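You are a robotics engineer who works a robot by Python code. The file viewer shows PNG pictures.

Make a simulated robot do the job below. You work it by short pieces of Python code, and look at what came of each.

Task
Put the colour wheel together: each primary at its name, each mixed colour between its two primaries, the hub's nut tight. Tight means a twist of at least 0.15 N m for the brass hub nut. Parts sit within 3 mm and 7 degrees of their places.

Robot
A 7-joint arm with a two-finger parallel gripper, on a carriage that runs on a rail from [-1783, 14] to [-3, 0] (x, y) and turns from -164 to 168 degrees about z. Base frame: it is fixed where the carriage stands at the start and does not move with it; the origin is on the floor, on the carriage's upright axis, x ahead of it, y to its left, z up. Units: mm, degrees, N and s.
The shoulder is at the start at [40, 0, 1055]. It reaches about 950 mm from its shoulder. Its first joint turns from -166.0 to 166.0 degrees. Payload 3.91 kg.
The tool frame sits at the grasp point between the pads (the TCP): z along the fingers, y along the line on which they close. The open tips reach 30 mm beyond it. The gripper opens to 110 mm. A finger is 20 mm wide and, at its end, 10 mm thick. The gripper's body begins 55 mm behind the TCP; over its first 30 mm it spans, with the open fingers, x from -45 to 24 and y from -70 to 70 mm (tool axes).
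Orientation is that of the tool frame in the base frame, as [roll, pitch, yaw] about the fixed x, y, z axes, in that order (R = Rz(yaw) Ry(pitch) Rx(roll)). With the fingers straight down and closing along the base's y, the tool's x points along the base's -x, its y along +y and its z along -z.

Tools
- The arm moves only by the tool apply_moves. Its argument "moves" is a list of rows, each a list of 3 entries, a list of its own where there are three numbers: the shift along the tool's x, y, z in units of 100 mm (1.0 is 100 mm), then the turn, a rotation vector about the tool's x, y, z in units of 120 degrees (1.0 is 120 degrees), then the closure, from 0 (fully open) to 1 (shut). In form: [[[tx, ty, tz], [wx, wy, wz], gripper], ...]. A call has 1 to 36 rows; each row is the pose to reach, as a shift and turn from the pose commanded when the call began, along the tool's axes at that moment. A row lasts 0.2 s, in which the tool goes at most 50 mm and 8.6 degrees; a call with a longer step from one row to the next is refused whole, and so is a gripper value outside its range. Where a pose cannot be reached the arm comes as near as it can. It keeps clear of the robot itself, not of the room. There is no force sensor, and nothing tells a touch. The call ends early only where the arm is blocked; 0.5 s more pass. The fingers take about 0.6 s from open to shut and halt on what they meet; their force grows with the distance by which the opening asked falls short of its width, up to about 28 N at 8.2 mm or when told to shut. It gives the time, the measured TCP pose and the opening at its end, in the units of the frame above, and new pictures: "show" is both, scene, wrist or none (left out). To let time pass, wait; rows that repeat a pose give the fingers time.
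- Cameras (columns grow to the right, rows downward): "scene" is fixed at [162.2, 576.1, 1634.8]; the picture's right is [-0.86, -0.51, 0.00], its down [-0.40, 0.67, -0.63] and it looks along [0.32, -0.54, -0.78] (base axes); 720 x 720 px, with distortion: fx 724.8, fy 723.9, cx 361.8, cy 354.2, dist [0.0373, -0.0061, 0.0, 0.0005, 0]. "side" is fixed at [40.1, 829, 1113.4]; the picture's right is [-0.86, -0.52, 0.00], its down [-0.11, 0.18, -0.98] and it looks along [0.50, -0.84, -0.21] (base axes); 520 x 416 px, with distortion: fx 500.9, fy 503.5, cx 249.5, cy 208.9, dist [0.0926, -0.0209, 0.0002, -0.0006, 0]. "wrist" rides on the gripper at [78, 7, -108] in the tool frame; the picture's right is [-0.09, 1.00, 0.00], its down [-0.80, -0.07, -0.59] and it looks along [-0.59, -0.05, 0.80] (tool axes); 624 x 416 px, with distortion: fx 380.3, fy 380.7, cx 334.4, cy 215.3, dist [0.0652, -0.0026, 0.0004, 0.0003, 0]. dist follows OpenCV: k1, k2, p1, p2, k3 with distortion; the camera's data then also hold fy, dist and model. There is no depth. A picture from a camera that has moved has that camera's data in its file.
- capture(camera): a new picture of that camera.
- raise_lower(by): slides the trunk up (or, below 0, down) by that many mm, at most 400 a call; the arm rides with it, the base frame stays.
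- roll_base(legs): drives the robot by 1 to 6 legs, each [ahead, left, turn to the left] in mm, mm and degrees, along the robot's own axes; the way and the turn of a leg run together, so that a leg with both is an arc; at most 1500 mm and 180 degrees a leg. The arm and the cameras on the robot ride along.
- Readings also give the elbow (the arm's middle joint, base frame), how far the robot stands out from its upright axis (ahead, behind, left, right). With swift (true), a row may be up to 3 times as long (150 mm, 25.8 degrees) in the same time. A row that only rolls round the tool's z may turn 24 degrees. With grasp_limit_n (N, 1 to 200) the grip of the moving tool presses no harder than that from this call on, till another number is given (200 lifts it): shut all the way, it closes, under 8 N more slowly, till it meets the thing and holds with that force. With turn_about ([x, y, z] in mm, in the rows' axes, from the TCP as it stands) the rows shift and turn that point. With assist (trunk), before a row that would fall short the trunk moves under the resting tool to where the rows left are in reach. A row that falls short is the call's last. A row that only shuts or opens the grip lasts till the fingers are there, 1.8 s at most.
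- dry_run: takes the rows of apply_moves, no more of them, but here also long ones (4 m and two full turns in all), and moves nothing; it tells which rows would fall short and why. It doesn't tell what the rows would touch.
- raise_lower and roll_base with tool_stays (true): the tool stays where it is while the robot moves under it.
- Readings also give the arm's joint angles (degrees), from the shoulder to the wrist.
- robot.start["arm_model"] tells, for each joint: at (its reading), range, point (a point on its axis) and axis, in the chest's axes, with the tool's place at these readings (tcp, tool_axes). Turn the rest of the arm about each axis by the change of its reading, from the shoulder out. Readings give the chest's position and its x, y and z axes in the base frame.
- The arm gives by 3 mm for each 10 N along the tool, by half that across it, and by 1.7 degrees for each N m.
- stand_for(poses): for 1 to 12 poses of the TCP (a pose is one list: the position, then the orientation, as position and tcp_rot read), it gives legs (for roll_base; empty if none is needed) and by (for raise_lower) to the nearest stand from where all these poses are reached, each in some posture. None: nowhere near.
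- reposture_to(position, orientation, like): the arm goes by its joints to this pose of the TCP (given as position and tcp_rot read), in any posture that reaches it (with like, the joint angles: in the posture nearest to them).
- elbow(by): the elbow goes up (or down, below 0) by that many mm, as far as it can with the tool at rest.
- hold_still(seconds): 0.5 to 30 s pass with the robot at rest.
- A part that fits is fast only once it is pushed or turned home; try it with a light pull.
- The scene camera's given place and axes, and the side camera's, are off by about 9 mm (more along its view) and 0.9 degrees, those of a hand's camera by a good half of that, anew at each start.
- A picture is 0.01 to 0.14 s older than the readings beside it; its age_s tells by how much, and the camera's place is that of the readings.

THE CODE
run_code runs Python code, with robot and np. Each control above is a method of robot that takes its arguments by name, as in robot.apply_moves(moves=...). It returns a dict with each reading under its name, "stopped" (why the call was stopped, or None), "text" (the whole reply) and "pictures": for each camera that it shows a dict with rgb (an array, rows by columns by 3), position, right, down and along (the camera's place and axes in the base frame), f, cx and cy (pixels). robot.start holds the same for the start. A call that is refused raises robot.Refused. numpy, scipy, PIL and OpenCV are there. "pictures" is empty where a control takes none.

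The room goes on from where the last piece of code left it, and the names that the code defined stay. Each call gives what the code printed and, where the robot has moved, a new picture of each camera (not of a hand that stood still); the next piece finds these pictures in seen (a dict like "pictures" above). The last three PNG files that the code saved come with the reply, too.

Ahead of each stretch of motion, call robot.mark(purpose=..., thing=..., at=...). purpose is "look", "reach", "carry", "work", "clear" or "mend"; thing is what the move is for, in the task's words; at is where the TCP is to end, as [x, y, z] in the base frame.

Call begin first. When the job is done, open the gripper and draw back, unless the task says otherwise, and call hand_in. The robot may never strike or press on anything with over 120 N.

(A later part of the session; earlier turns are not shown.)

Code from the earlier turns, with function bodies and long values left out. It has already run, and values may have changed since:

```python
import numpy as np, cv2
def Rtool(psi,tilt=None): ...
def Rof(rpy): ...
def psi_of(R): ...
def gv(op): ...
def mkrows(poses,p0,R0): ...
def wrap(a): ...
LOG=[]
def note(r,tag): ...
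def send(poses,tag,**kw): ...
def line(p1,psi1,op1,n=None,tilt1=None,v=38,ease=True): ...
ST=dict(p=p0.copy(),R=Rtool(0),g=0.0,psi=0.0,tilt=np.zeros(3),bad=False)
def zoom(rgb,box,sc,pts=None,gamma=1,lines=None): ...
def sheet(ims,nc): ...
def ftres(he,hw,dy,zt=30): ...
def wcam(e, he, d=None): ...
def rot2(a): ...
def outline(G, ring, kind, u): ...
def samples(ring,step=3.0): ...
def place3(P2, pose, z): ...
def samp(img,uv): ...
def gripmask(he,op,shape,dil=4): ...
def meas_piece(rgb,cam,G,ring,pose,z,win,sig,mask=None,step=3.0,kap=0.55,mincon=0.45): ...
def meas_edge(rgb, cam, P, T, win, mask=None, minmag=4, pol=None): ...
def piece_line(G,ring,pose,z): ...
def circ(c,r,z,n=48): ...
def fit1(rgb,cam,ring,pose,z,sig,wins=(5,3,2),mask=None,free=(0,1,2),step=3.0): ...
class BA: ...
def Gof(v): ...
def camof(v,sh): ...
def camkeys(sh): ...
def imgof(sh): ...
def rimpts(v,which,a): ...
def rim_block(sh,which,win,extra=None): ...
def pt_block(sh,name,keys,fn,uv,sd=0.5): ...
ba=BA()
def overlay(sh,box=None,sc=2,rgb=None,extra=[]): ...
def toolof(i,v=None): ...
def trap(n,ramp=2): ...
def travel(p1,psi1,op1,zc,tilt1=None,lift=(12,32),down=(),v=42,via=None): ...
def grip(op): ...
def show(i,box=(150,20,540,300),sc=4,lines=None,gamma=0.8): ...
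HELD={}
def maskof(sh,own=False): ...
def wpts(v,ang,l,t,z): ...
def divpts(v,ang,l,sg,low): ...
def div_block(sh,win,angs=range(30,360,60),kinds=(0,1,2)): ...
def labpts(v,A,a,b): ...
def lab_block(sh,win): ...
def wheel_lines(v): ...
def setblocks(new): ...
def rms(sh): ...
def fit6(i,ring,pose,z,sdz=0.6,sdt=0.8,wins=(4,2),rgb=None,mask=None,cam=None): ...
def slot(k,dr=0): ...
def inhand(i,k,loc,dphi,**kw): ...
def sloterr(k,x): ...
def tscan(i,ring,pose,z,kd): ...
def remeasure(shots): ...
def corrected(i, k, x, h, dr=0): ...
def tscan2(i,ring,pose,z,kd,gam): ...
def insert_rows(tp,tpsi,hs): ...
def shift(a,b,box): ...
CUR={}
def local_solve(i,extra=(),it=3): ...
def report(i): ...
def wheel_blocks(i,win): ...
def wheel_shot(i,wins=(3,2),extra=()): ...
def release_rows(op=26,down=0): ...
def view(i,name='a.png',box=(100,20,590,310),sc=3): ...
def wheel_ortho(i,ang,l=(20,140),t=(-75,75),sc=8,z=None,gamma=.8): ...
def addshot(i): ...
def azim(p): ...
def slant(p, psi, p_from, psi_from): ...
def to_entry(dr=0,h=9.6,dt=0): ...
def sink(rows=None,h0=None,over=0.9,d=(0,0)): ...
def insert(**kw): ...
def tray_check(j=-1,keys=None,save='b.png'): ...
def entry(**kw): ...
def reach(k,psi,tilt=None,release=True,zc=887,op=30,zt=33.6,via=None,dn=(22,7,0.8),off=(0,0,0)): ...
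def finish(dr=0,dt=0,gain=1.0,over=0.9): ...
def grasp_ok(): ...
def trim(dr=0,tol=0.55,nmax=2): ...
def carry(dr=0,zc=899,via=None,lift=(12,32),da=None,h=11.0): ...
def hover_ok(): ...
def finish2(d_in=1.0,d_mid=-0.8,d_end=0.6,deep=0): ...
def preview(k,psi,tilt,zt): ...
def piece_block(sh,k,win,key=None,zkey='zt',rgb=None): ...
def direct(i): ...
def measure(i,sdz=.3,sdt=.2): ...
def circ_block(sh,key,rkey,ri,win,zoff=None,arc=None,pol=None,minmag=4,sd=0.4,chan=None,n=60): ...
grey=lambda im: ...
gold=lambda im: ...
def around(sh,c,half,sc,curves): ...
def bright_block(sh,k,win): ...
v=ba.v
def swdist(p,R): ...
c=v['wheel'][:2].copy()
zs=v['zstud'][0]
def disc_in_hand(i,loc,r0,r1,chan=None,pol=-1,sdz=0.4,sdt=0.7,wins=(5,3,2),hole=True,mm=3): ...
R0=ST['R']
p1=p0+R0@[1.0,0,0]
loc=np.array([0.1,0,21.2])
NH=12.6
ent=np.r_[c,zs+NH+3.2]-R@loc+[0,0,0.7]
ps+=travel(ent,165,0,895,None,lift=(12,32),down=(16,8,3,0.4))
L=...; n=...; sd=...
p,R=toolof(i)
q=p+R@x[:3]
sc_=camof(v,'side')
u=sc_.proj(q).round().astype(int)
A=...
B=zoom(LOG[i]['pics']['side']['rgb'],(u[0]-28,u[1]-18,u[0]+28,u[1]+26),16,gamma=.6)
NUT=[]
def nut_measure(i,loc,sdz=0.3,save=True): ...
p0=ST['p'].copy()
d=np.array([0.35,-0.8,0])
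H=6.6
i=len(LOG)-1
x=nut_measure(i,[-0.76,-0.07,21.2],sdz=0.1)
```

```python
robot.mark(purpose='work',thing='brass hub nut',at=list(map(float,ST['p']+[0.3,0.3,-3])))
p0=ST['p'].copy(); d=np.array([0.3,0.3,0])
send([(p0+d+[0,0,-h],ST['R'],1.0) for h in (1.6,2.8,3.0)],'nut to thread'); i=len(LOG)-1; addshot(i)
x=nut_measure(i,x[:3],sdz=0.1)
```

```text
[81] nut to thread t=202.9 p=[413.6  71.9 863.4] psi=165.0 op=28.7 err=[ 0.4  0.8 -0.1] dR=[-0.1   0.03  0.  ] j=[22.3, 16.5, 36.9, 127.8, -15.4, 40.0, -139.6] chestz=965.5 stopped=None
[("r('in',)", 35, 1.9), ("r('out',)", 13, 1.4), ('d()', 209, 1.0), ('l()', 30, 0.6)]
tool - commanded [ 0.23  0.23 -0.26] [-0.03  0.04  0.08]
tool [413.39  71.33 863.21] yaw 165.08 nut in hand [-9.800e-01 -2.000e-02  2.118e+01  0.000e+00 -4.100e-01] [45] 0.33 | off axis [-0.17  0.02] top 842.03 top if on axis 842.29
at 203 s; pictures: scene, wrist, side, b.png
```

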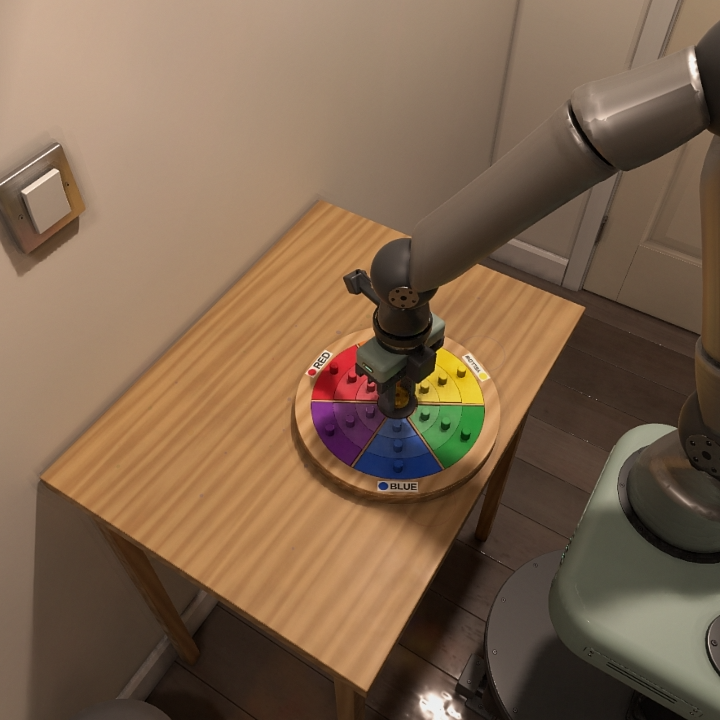

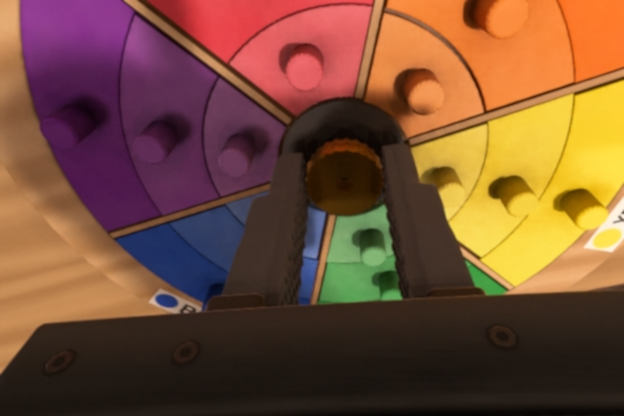

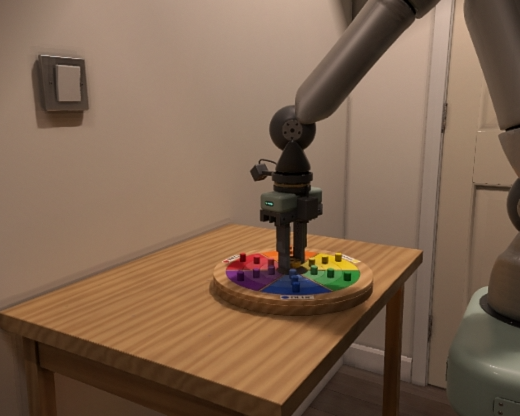

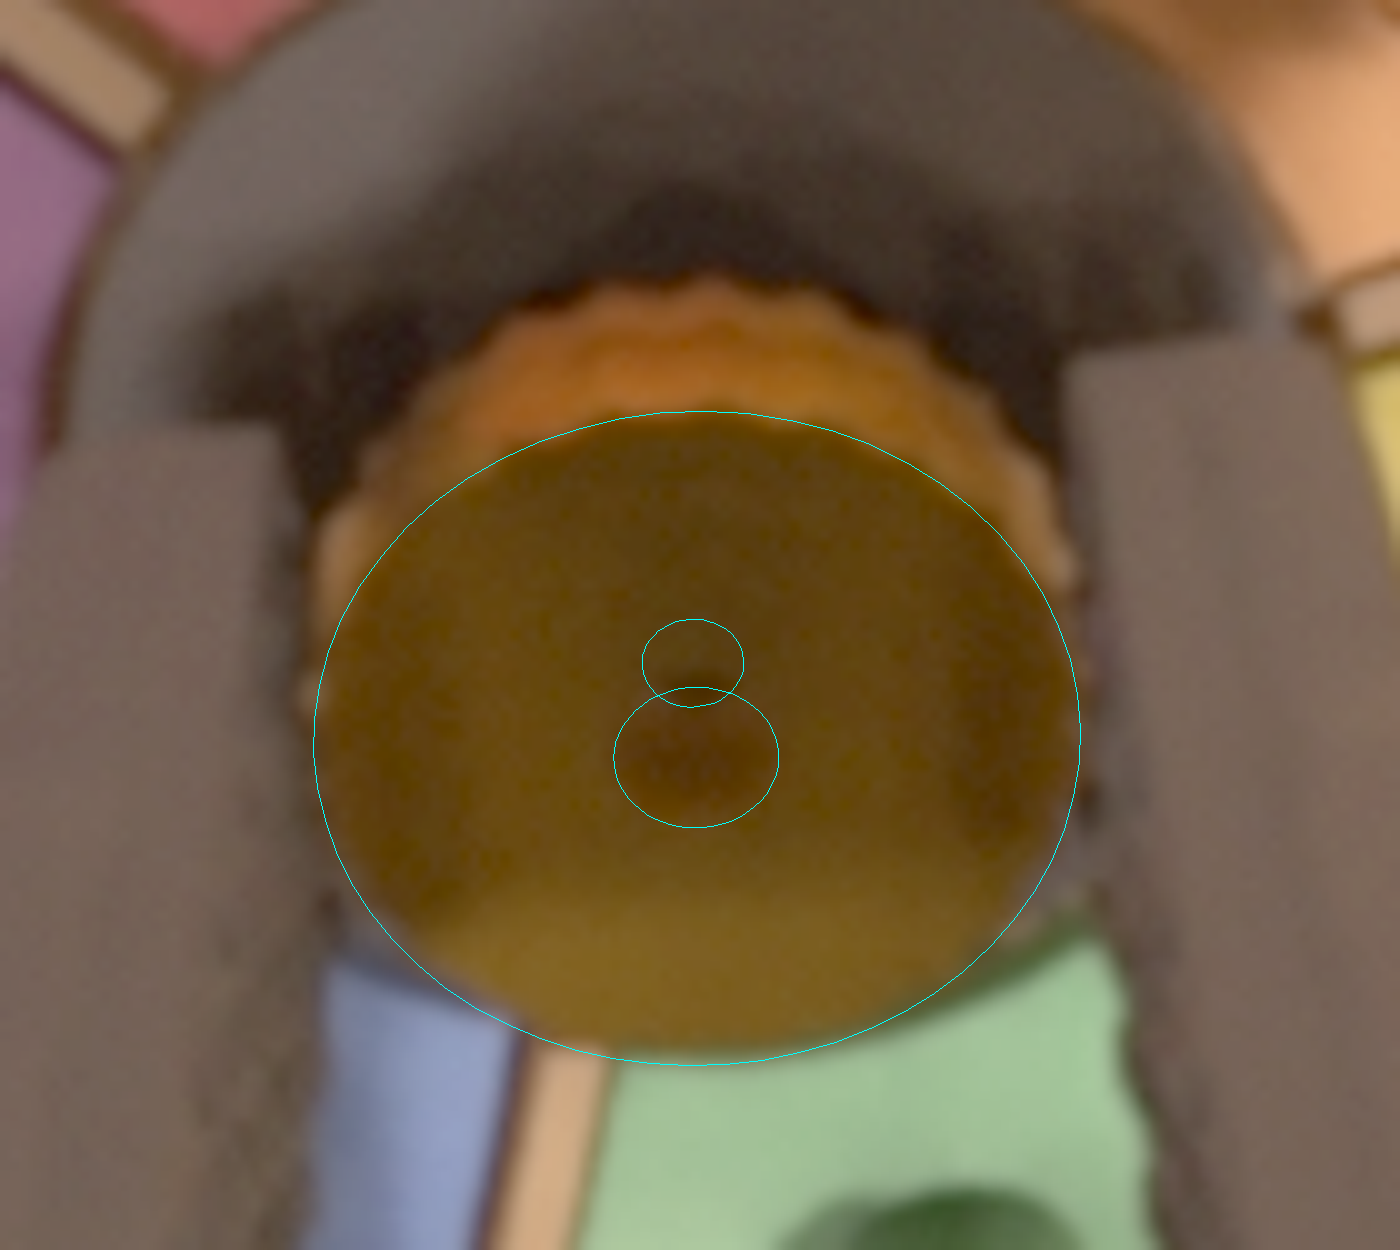

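```python
robot.mark(purpose='work',thing='brass hub nut',at=list(map(float,ST['p']+[0,0,-3.3])))
p0=ST['p'].copy()
send([(p0+[0,0,-h],ST['R'],1.0) for h in (1.7,3.1,3.3)],'nut to thread'); i=len(LOG)-1; addshot(i)
x=nut_measure(i,[-0.8,-0.05,21.2],sdz=0.1)
for j in (79,80,81,82): print(j,shift(imgof(79),imgof(j),(315,135,375,165)))
```

```text
[82] nut to thread t=203.6 p=[413.6  71.9 863.3] psi=165.1 op=28.7 err=[0.4 0.8 3.1] dR=[-0.1   0.03  0.1 ] j=[22.2, 16.5, 36.9, 127.8, -15.6, 40.0, -139.5] chestz=965.6 stopped=None
[("r('in',)", 35, 1.8), ("r('out',)", 12, 1.1), ('d()', 209, 1.1), ('l()', 30, 0.6)]
tool - commanded [0.21 0.29 3.01] [-0.1  0.   0.1]
tool [413.37  71.39 863.17] yaw 165.1 nut in hand [-0.99 -0.05 21.18  0.08 -0.44] [43] 0.31 | off axis [-0.18  0.08] top 841.99 top if on axis 842.29
79 [0. 0.]
80 [-0.01  0.41]
81 [0.14 0.61]
82 [0.15 0.58]
at 204 s; pictures: scene, wrist, side, b.png
```

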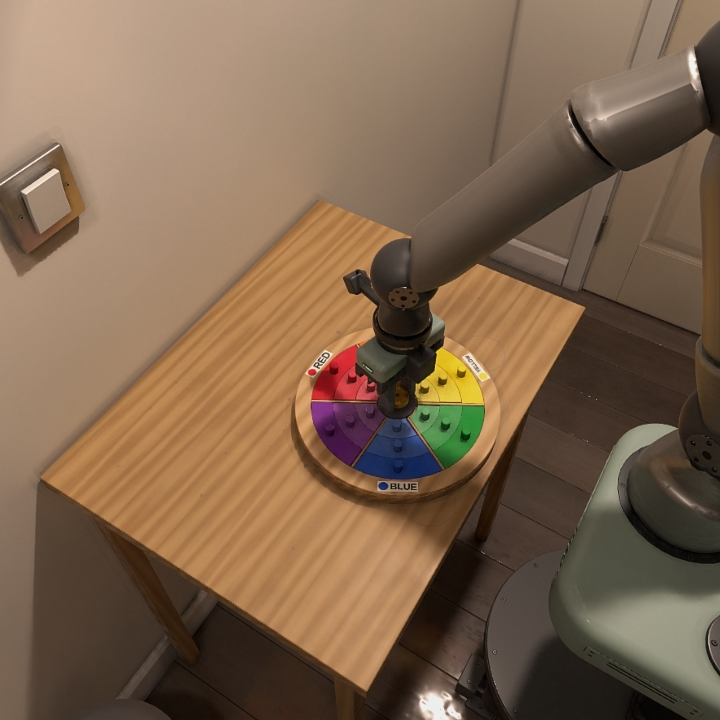

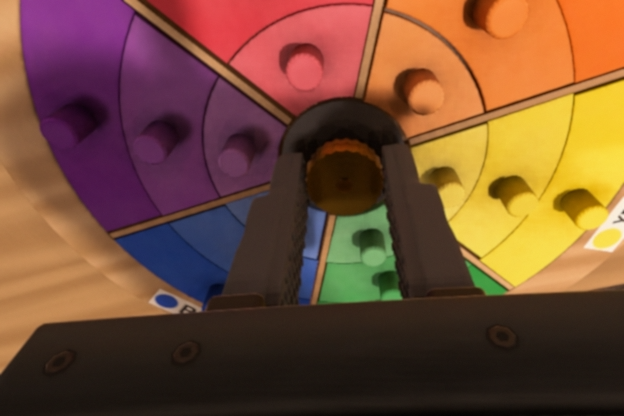

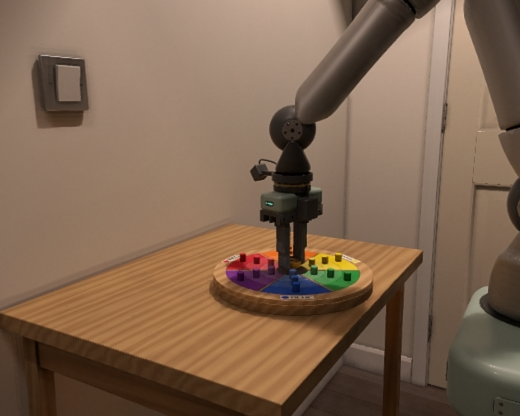

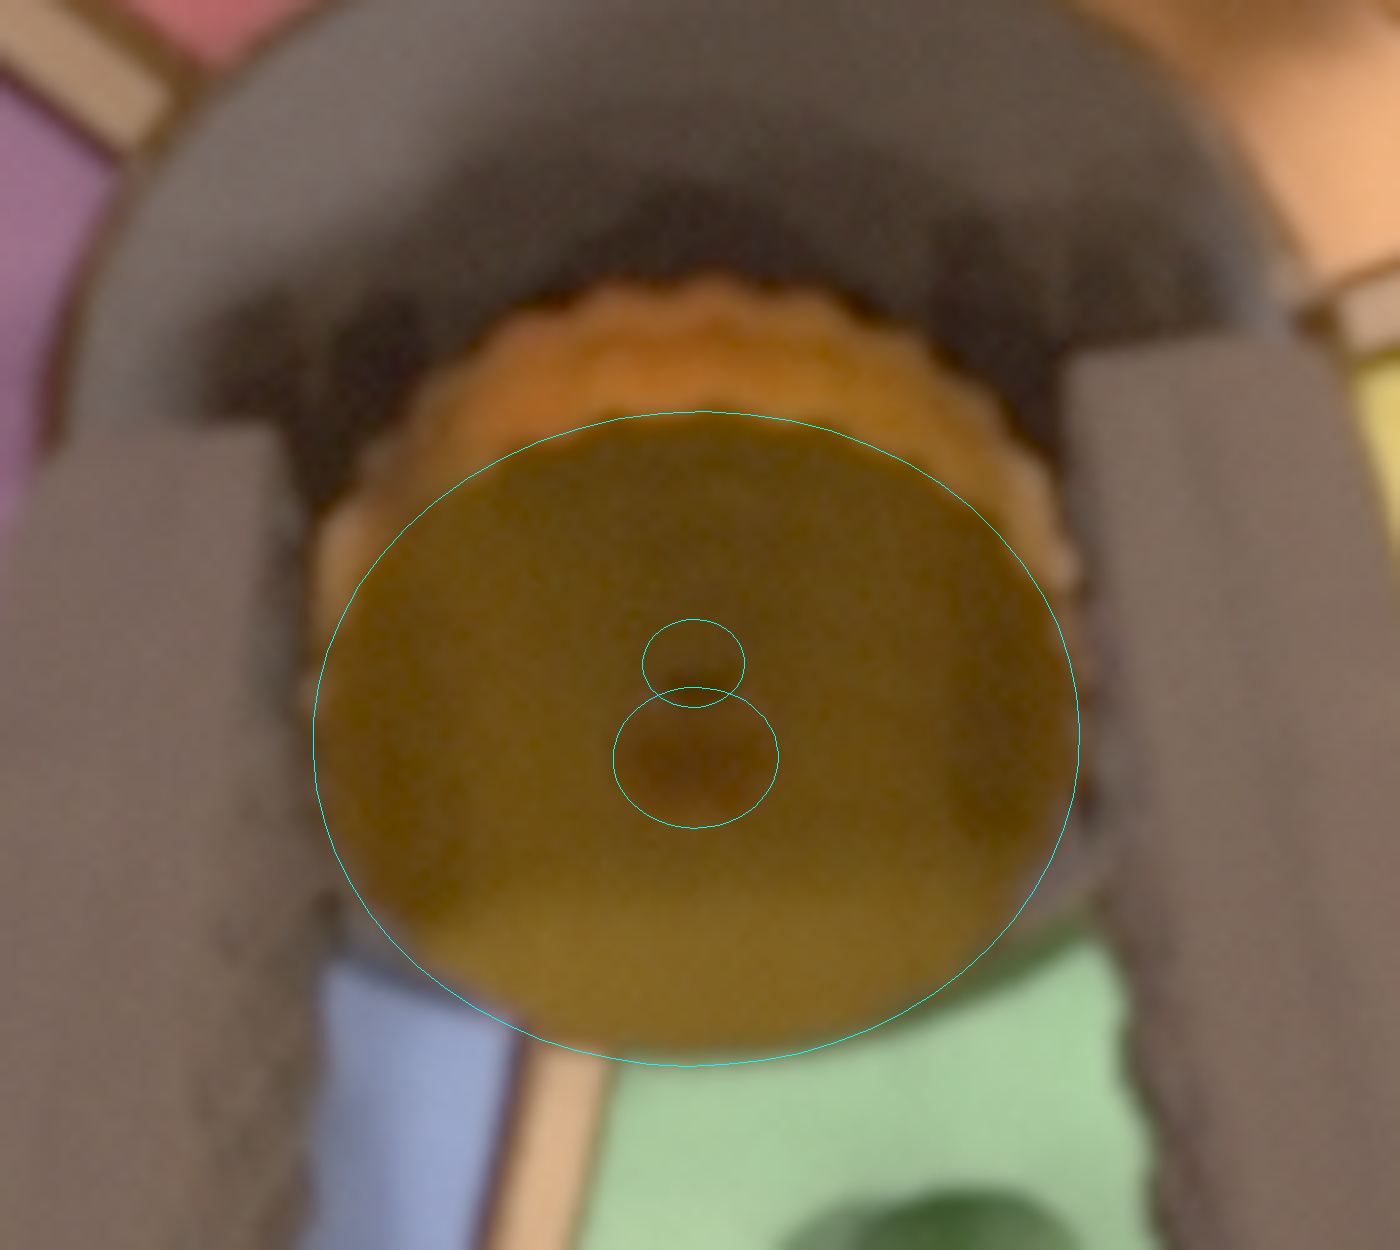

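```python
def spin_rows(dpsi,g,loc=(0,0),dz=0.,dz0=0.,vmax=23.5,dxy=(0,0),ease=True):
    # roll about the vertical through tool point loc; dz0 is taken up in the first rows, dz evenly
    n=3
    while True:
        w=np.minimum(np.minimum(np.arange(1,n+1),np.arange(n,0,-1))/2.0,1.0)
        if abs(dpsi)/w.sum()<=vmax: break
        n+=1
    u=np.cumsum(w)/w.sum()
    if ease: u=np.r_[u[:-1],1-0.6/abs(dpsi),1]
    l=np.r_[loc,0]; piv=ST['p']+ST['R']@l; out=[]
    for k,ui in enumerate(u):
        R=Rtool(ST['psi']+dpsi*ui); s=min(1,(k+1)/3)
        out.append((piv-R@l+[dxy[0]*s,dxy[1]*s,dz*ui+dz0*s],R,g))
    return out
for dp in (-315,-330,-345):
    ps=spin_rows(dp,1.0,(-0.8,0),dz=-0.9,dz0=1.3)
    print(dp,len(ps),robot.dry_run(moves=mkrows(ps,ST['p'],ST['R']))['text'])
print(np.round(mkrows(ps,ST['p'],ST['R'])[9][1],3),np.round(mkrows(ps,ST['p'],ST['R'])[7][1],3))
```

```text
-315 16 would fall short: row 9, 10, 11, 12, 13 (row 9: joint 6, 7 at its end (1 is at the shoulder); short by 1.0 mm and 79.0 degrees; another posture of the arm reaches the last pose; with assist the robot looks for a place from which the rows are in reach)
-330 17 would fall short: row 9, 10, 11, 12, 13 (row 9: joint 6, 7 at its end (1 is at the shoulder); short by 1.0 mm and 83.0 degrees; another posture of the arm reaches the last pose; with assist the robot looks for a place from which the rows are in reach)
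-345 17 would fall short: row 9, 10, 11, 12 (row 9: joint 6, 7 at its end (1 is at the shoulder); short by 1.0 mm and 74.0 degrees; another posture of the arm reaches the last pose; with assist the robot looks for a place from which the rows are in reach)
[-0.    -0.    -1.179] [0.    0.    1.437]
at 204 s; pictures: scene, wrist, side
```

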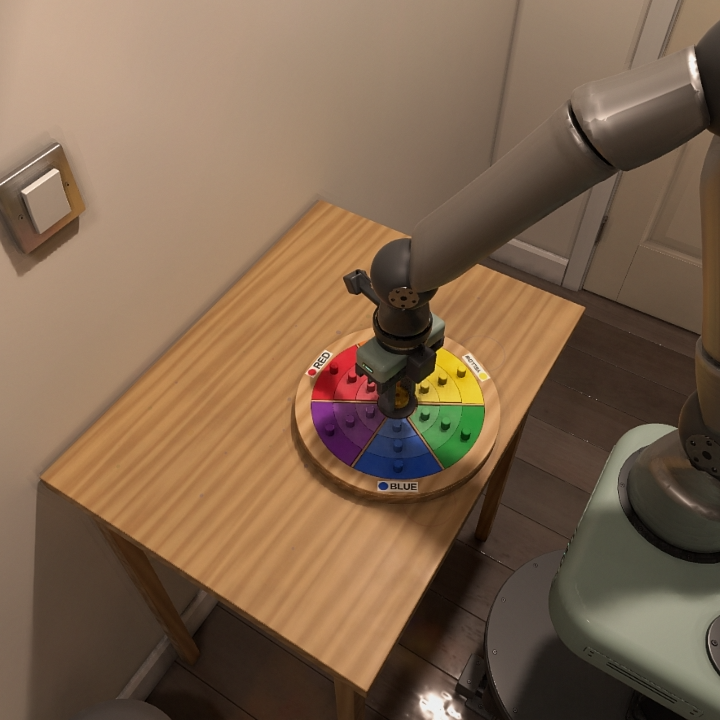

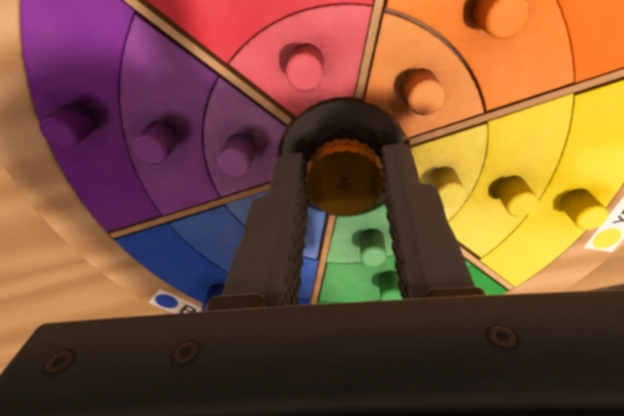

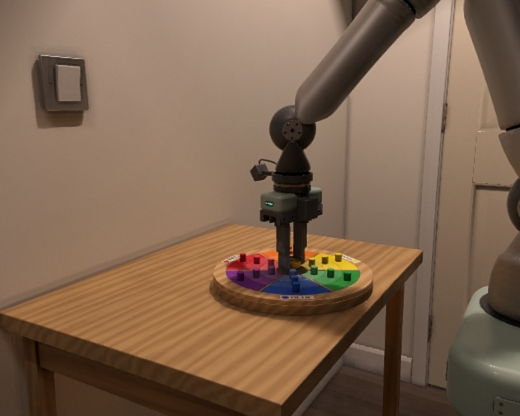

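```python
def spin_plan(dpsi,g,loc=(0,0),dz=0.,dz0=0.,vmax=23.5,dxy=(0,0),ease=True,start=None):
    p0,psi0=(ST['p'],ST['psi']) if start is None else start
    n=3
    while True:
        w=np.minimum(np.minimum(np.arange(1,n+1),np.arange(n,0,-1))/2.0,1.0)
        if abs(dpsi)/w.sum()<=vmax: break
        n+=1
    u=np.cumsum(w)/w.sum()
    if ease: u=np.r_[u[:-1],1-0.6/abs(dpsi),1]
    l=np.r_[loc,0]; piv=p0+Rtool(psi0)@l; out=[]
    for k,ui in enumerate(u):
        psi=psi0+dpsi*ui; s=min(1,(k+1)/3)
        out.append((piv-Rtool(psi)@l+[dxy[0]*s,dxy[1]*s,dz*ui+dz0*s],psi,g))
    return out
def zrows(pl): return [[list(map(float,ST['R'].T@(p-ST['p'])/100)),[0.,0.,float(-(psi-ST['psi'])/120)],float(g)] for p,psi,g in pl]
def zsend(pl,tag,log=True,**kw):
    r=robot.apply_moves(moves=zrows(pl),**kw)
    ST['p']=np.array(pl[-1][0],float); ST['psi']=pl[-1][1]; ST['R']=Rtool(pl[-1][1]); ST['g']=pl[-1][2]
    if r['stopped'] or 'short' in r['text']: print('!!!',r['text']); ST['bad']=True
    if log: note(r,tag); addshot(len(LOG)-1); return len(LOG)-1
print(ST['psi'],ST['tilt'],np.abs(ST['R']-Rtool(ST['psi'])).max())
for dp in (-300,-315,-330,-345):
    pl=spin_plan(dp,1.0,(-0.8,0),dz=-0.9,dz0=1.3)
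    print(dp,len(pl),robot.dry_run(moves=zrows(pl))['text'])
```

```text
165 [0. 0. 0.] 0.0
-300 15 every row is in reach
-315 16 every row is in reach
-330 17 every row is in reach
-345 17 every row is in reach
at 204 s; pictures: scene, wrist, side
```

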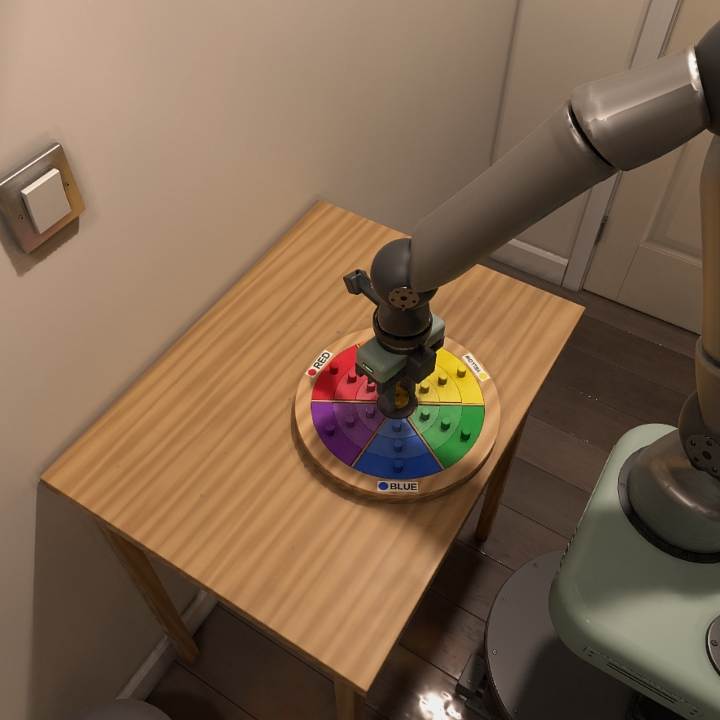

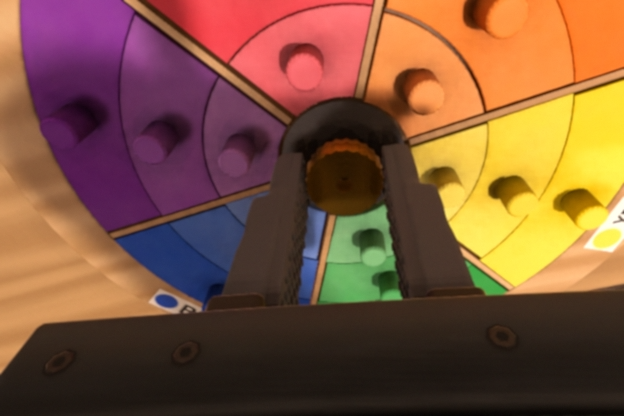

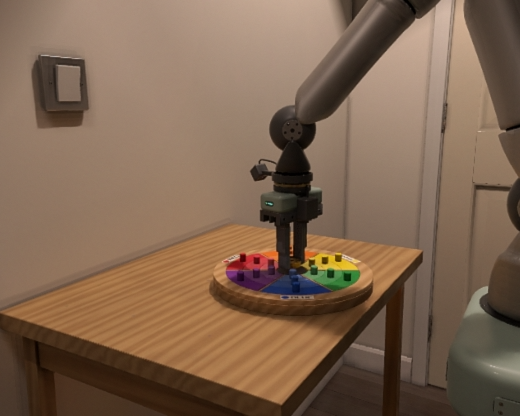

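```python
pl=spin_plan(-300,1.0,(-0.8,0),dz=-0.8,dz0=1.2)
robot.mark(purpose='work',thing='brass hub nut',at=list(map(float,pl[-1][0])))
i=zsend(pl,'screw 1'); x=nut_measure(i,[-0.8,-0.05,21.2],sdz=0.1); view(i,'a.png')
```

```text
[83] screw 1 t=206.8 p=[412.8  73.3 861.7] psi=-134.6 op=28.7 err=[-0.2  1.4  1.1] dR=[0.14 0.   0.4 ] j=[-27.6, 14.3, -18.4, 127.8, 7.3, 38.9, 138.5] chestz=965.5 stopped=None
[("r('in',)", 33, 1.0), ("r('out',)", 21, 1.5), ('d()', 211, 1.0), ('l()', 19, 0.4)]
tool - commanded [0.19 0.19 1.52] [0.08 0.18 1.13]
tool [413.15  72.07 862.09] yaw -133.87 nut in hand [-1.130e+00 -4.300e-01  2.118e+01 -1.000e-02 -1.960e+00] [39] 0.46 | off axis [-0.62  0.  ] top 840.91 top if on axis 841.63
at 207 s; pictures: scene, wrist, side, b.png, a.png
```

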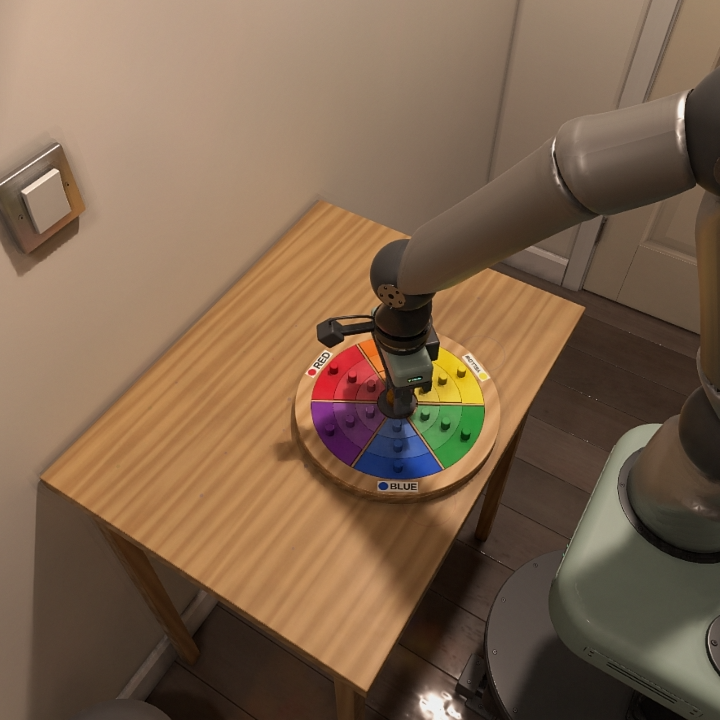

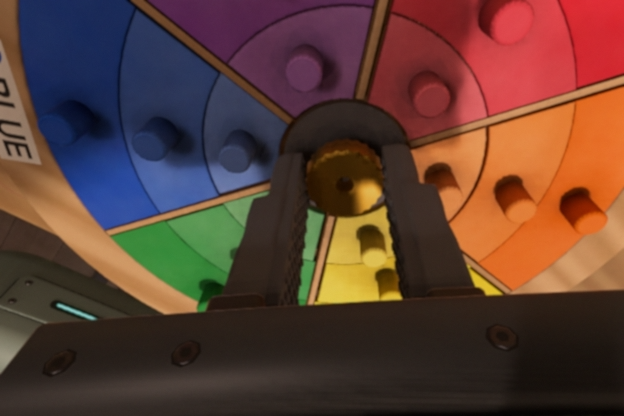

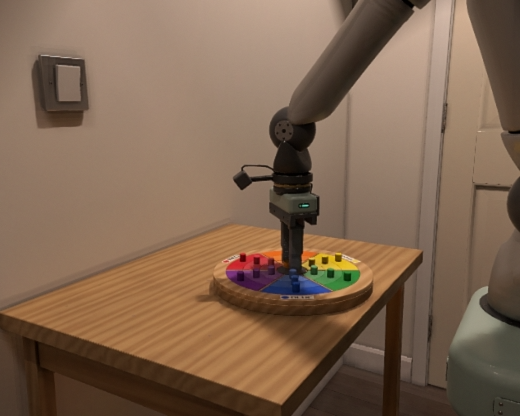

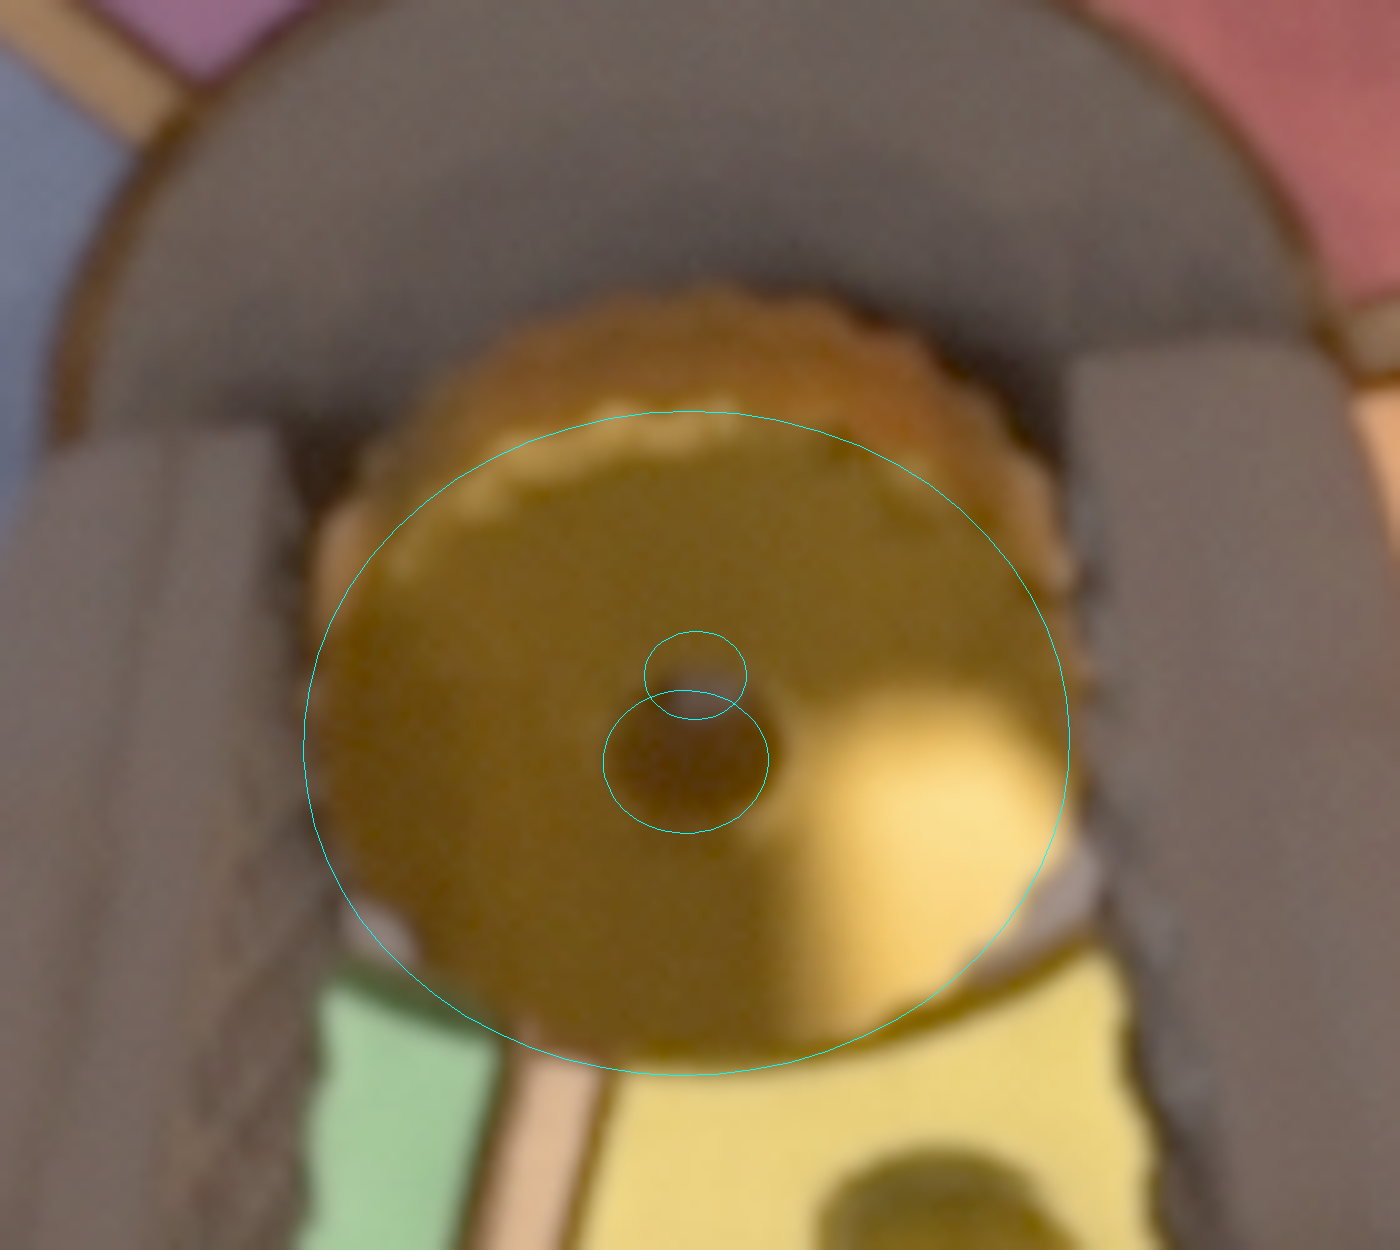

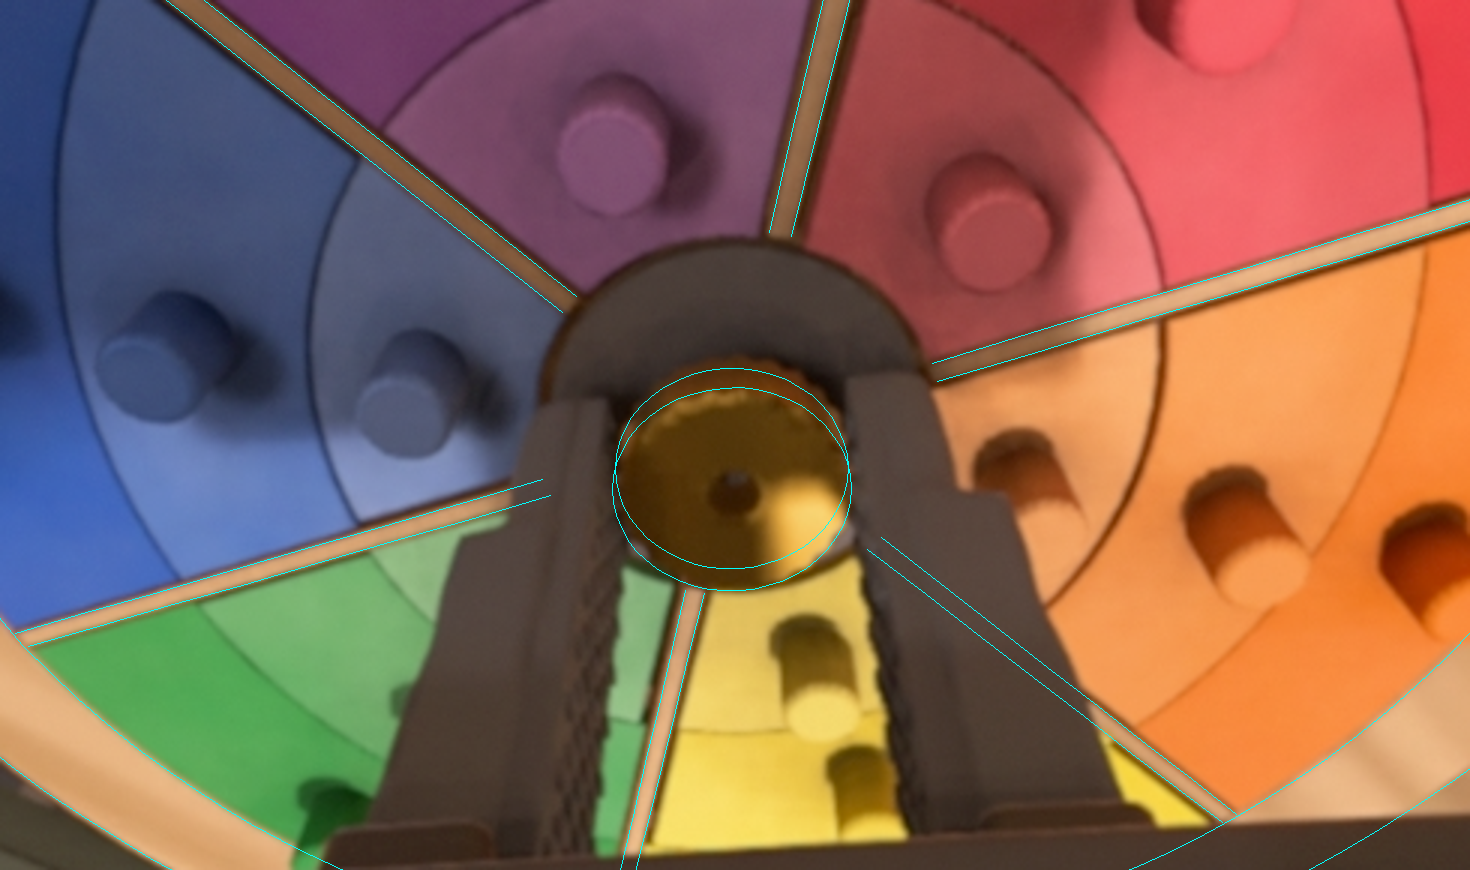

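```python
import time
def resnap(tag='rest'):
    r=robot.capture(camera='wrist')
    e=dict(LOG[-1]); e['tag']=tag; e['pics']=dict(r['pictures']); e['pics'].update(robot.capture(camera='scene')['pictures']); e['pics'].update(robot.capture(camera='side')['pictures'])
    if 'position' in r: e.update(p=np.array(r['position']),R=Rof(r['tcp_rot']),op=r['opening'],j=r['joint angles'],t=r['t'])
    LOG.append(e); addshot(len(LOG)-1); print(f"[{len(LOG)-1}] {tag}",e['p'],round(psi_of(e['R']),2),e['op'],e['j'],'age',e['pics']['wrist'].get('age_s')); return len(LOG)-1
print(LOG[83]['pics']['wrist'].get('age_s'))
i=resnap(); x=nut_measure(i,[-0.8,-0.05,21.2],sdz=0.1)
def tray_shift(a,b):
    return [shift(LOG[a]['pics']['scene']['rgb'],LOG[b]['pics']['scene']['rgb'],bx) for bx in ((372,474,424,498),(462,350,494,386))]
print(tray_shift(74,i))
```

```text
0.119
[84] rest [412.8  73.3 861.7] -134.6 28.7 [-27.6, 14.3, -18.4, 127.8, 7.3, 38.9, 138.5] age 0.119
[("r('in',)", 33, 1.0), ("r('out',)", 21, 1.5), ('d()', 211, 0.9), ('l()', 19, 0.4)]
tool - commanded [0.19 0.19 1.52] [0.08 0.18 1.13]
tool [413.15  72.07 862.08] yaw -133.87 nut in hand [-1.07 -0.32 21.18  0.04 -2.07] [39] 0.45 | off axis [-0.5  -0.04] top 840.91 top if on axis 841.53
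[array([ 0.32, -0.3 ]), array([ 0.26, -0.18])]
at 207 s; pictures: b.png
```

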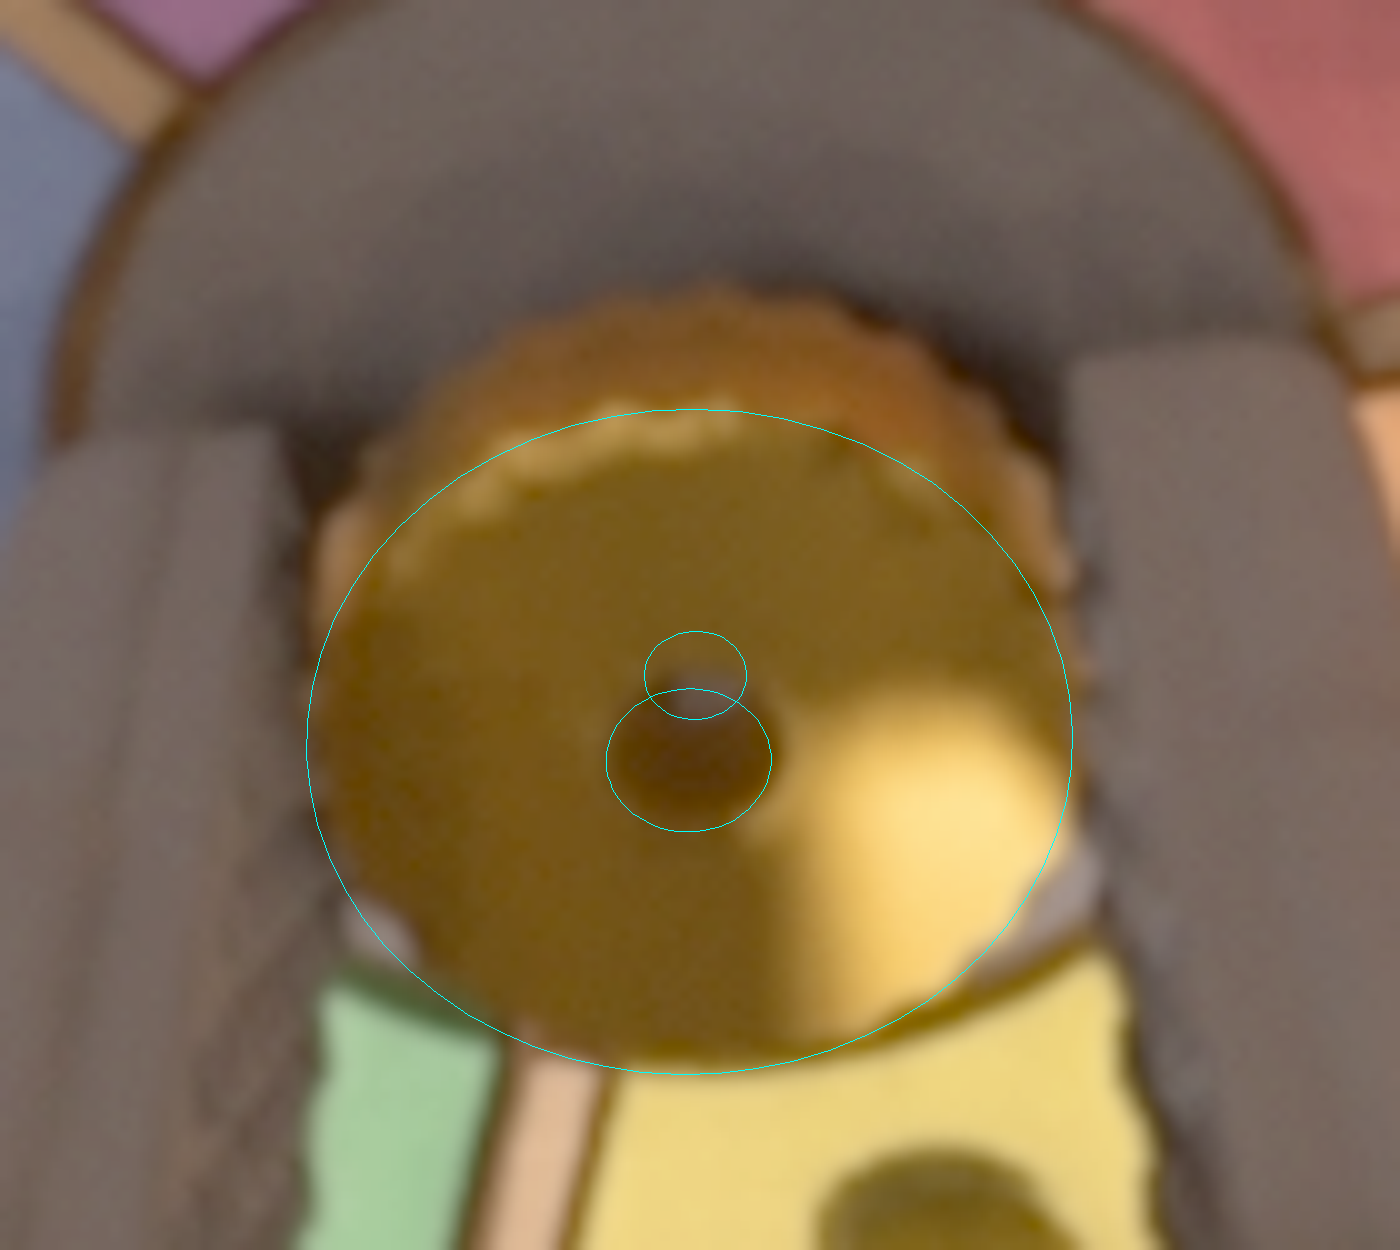

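```python
def sh3(a,b):
    A=LOG[a]['pics']['scene']['rgb']; B=LOG[b]['pics']['scene']['rgb']
    return [shift(A,B,bx).tolist() for bx in ((375,478,421,495),(462,352,492,384),(305,348,334,378),(10,160,80,240),(30,460,80,510))]
for j in (0,20,40,60,65,68,71,75,76,77,78,79,80,81,82,83,84):
    try: print(j,LOG[j]['tag'],sh3(74,j))
    except Exception as e: print(j,'fail')
```

```text
0 start [[0.04, -0.14], [-0.72, -0.83], [-0.07, -0.01], [0.14, -0.09], [0.01, 0.0]]
20 fail
40 in Gm [[-0.0, 0.01], [8.17, 10.42], [-0.01, -0.01], [0.13, -0.05], [0.01, 0.0]]
60 mouth Pi [[0.05, -0.18], [-0.02, 0.0], [-0.04, 0.01], [0.08, -0.02], [0.01, 0.03]]
65 grasp Gi [[0.04, -0.1], [-0.03, 0.0], [0.01, 0.01], [0.13, -0.09], [0.0, 0.02]]
68 grasp Yi [[0.03, -0.08], [-0.08, 0.21], [0.0, 0.0], [0.11, -0.06], [0.01, 0.03]]
71 fail
75 washer over stud [[-0.01, 0.01], [-18.77, 6.01], [0.01, 0.0], [0.07, -0.04], [0.01, 0.03]]
76 fail
77 washer let go [[-0.01, 0.01], [15.39, -14.35], [0.0, 0.0], [0.09, -0.03], [0.01, 0.01]]
78 fail
79 nut over stud [[-0.01, 0.02], [-0.0, -0.0], [-0.03, -0.04], [0.06, -0.03], [0.02, 0.01]]
80 nut on stud [[-0.0, 0.02], [-0.0, -0.01], [-0.0, -0.03], [0.09, -0.04], [0.01, 0.03]]
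81 nut to thread [[0.13, -0.23], [0.27, -0.19], [0.16, -0.37], [0.08, -0.01], [0.01, 0.03]]
82 nut to thread [[0.16, -0.28], [0.26, -0.21], [0.31, -0.24], [0.08, -0.03], [0.04, 0.02]]
83 screw 1 [[0.36, -0.28], [0.27, -0.22], [0.33, -0.17], [0.09, -0.02], [0.03, 0.02]]
84 rest [[0.39, -0.27], [0.27, -0.21], [0.33, -0.17], [0.08, -0.02], [0.01, -0.0]]
at 207 s; pictures: none, as the robot has not moved
```

```python
def rewind(tag,dp=300,dz=0.,pc=None,op=37.5):
    p1=(ST['p'] if pc is None else np.r_[pc,ST['p'][2]])+[0,0,dz]
    pl=[(ST['p']+[0,0,0.7*dz],ST['psi'],gv(op))]+spin_plan(dp,gv(op),start=(p1,ST['psi']))
    d=robot.dry_run(moves=zrows(pl))['text']; assert 'every row' in d,d
    robot.mark(purpose='work',thing='brass hub nut',at=list(map(float,pl[-1][0])))
    return zsend(pl,tag)
pc=(ST['p']+ST['R']@[-0.8,0,0])[:2]; print(pc,ST['p'])
i=rewind('rewind 1',dz=1.9,pc=pc); x=nut_measure(i,[0,0,21.4],sdz=0.5); print(sh3(84,i))
```

```text
[412.38598627  71.30959678] [412.95167169  71.8752822  860.56712396]
[85] rewind 1 t=210.3 p=[411.7  72.  863. ] psi=165.4 op=37.6 err=[-0.7  0.7  0.5] dR=[-0.12 -0.07  0.4 ] j=[22.3, 16.4, 37.2, 128.0, -15.7, 39.9, -139.5] chestz=964.7 stopped=None
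[("r('in',)", 34, 2.0), ("r('out',)", 11, 1.1), ('d()', 182, 1.1), ('l()', 27, 0.9)]
tool - commanded [ 0.08  0.85 -0.41] [-0.21 -0.01 -0.02]
tool [412.47  72.16 862.05] yaw 164.98 nut in hand [-0.19  0.34 21.03  0.12 -2.29] [62] 0.49 | off axis [-0.41  0.23] top 841.02 top if on axis 841.75
[[-0.01, 0.01], [0.0, -0.01], [-0.01, -0.05], [-0.0, 0.0], [0.0, 0.02]]
at 210 s; pictures: scene, wrist, side, b.png
```

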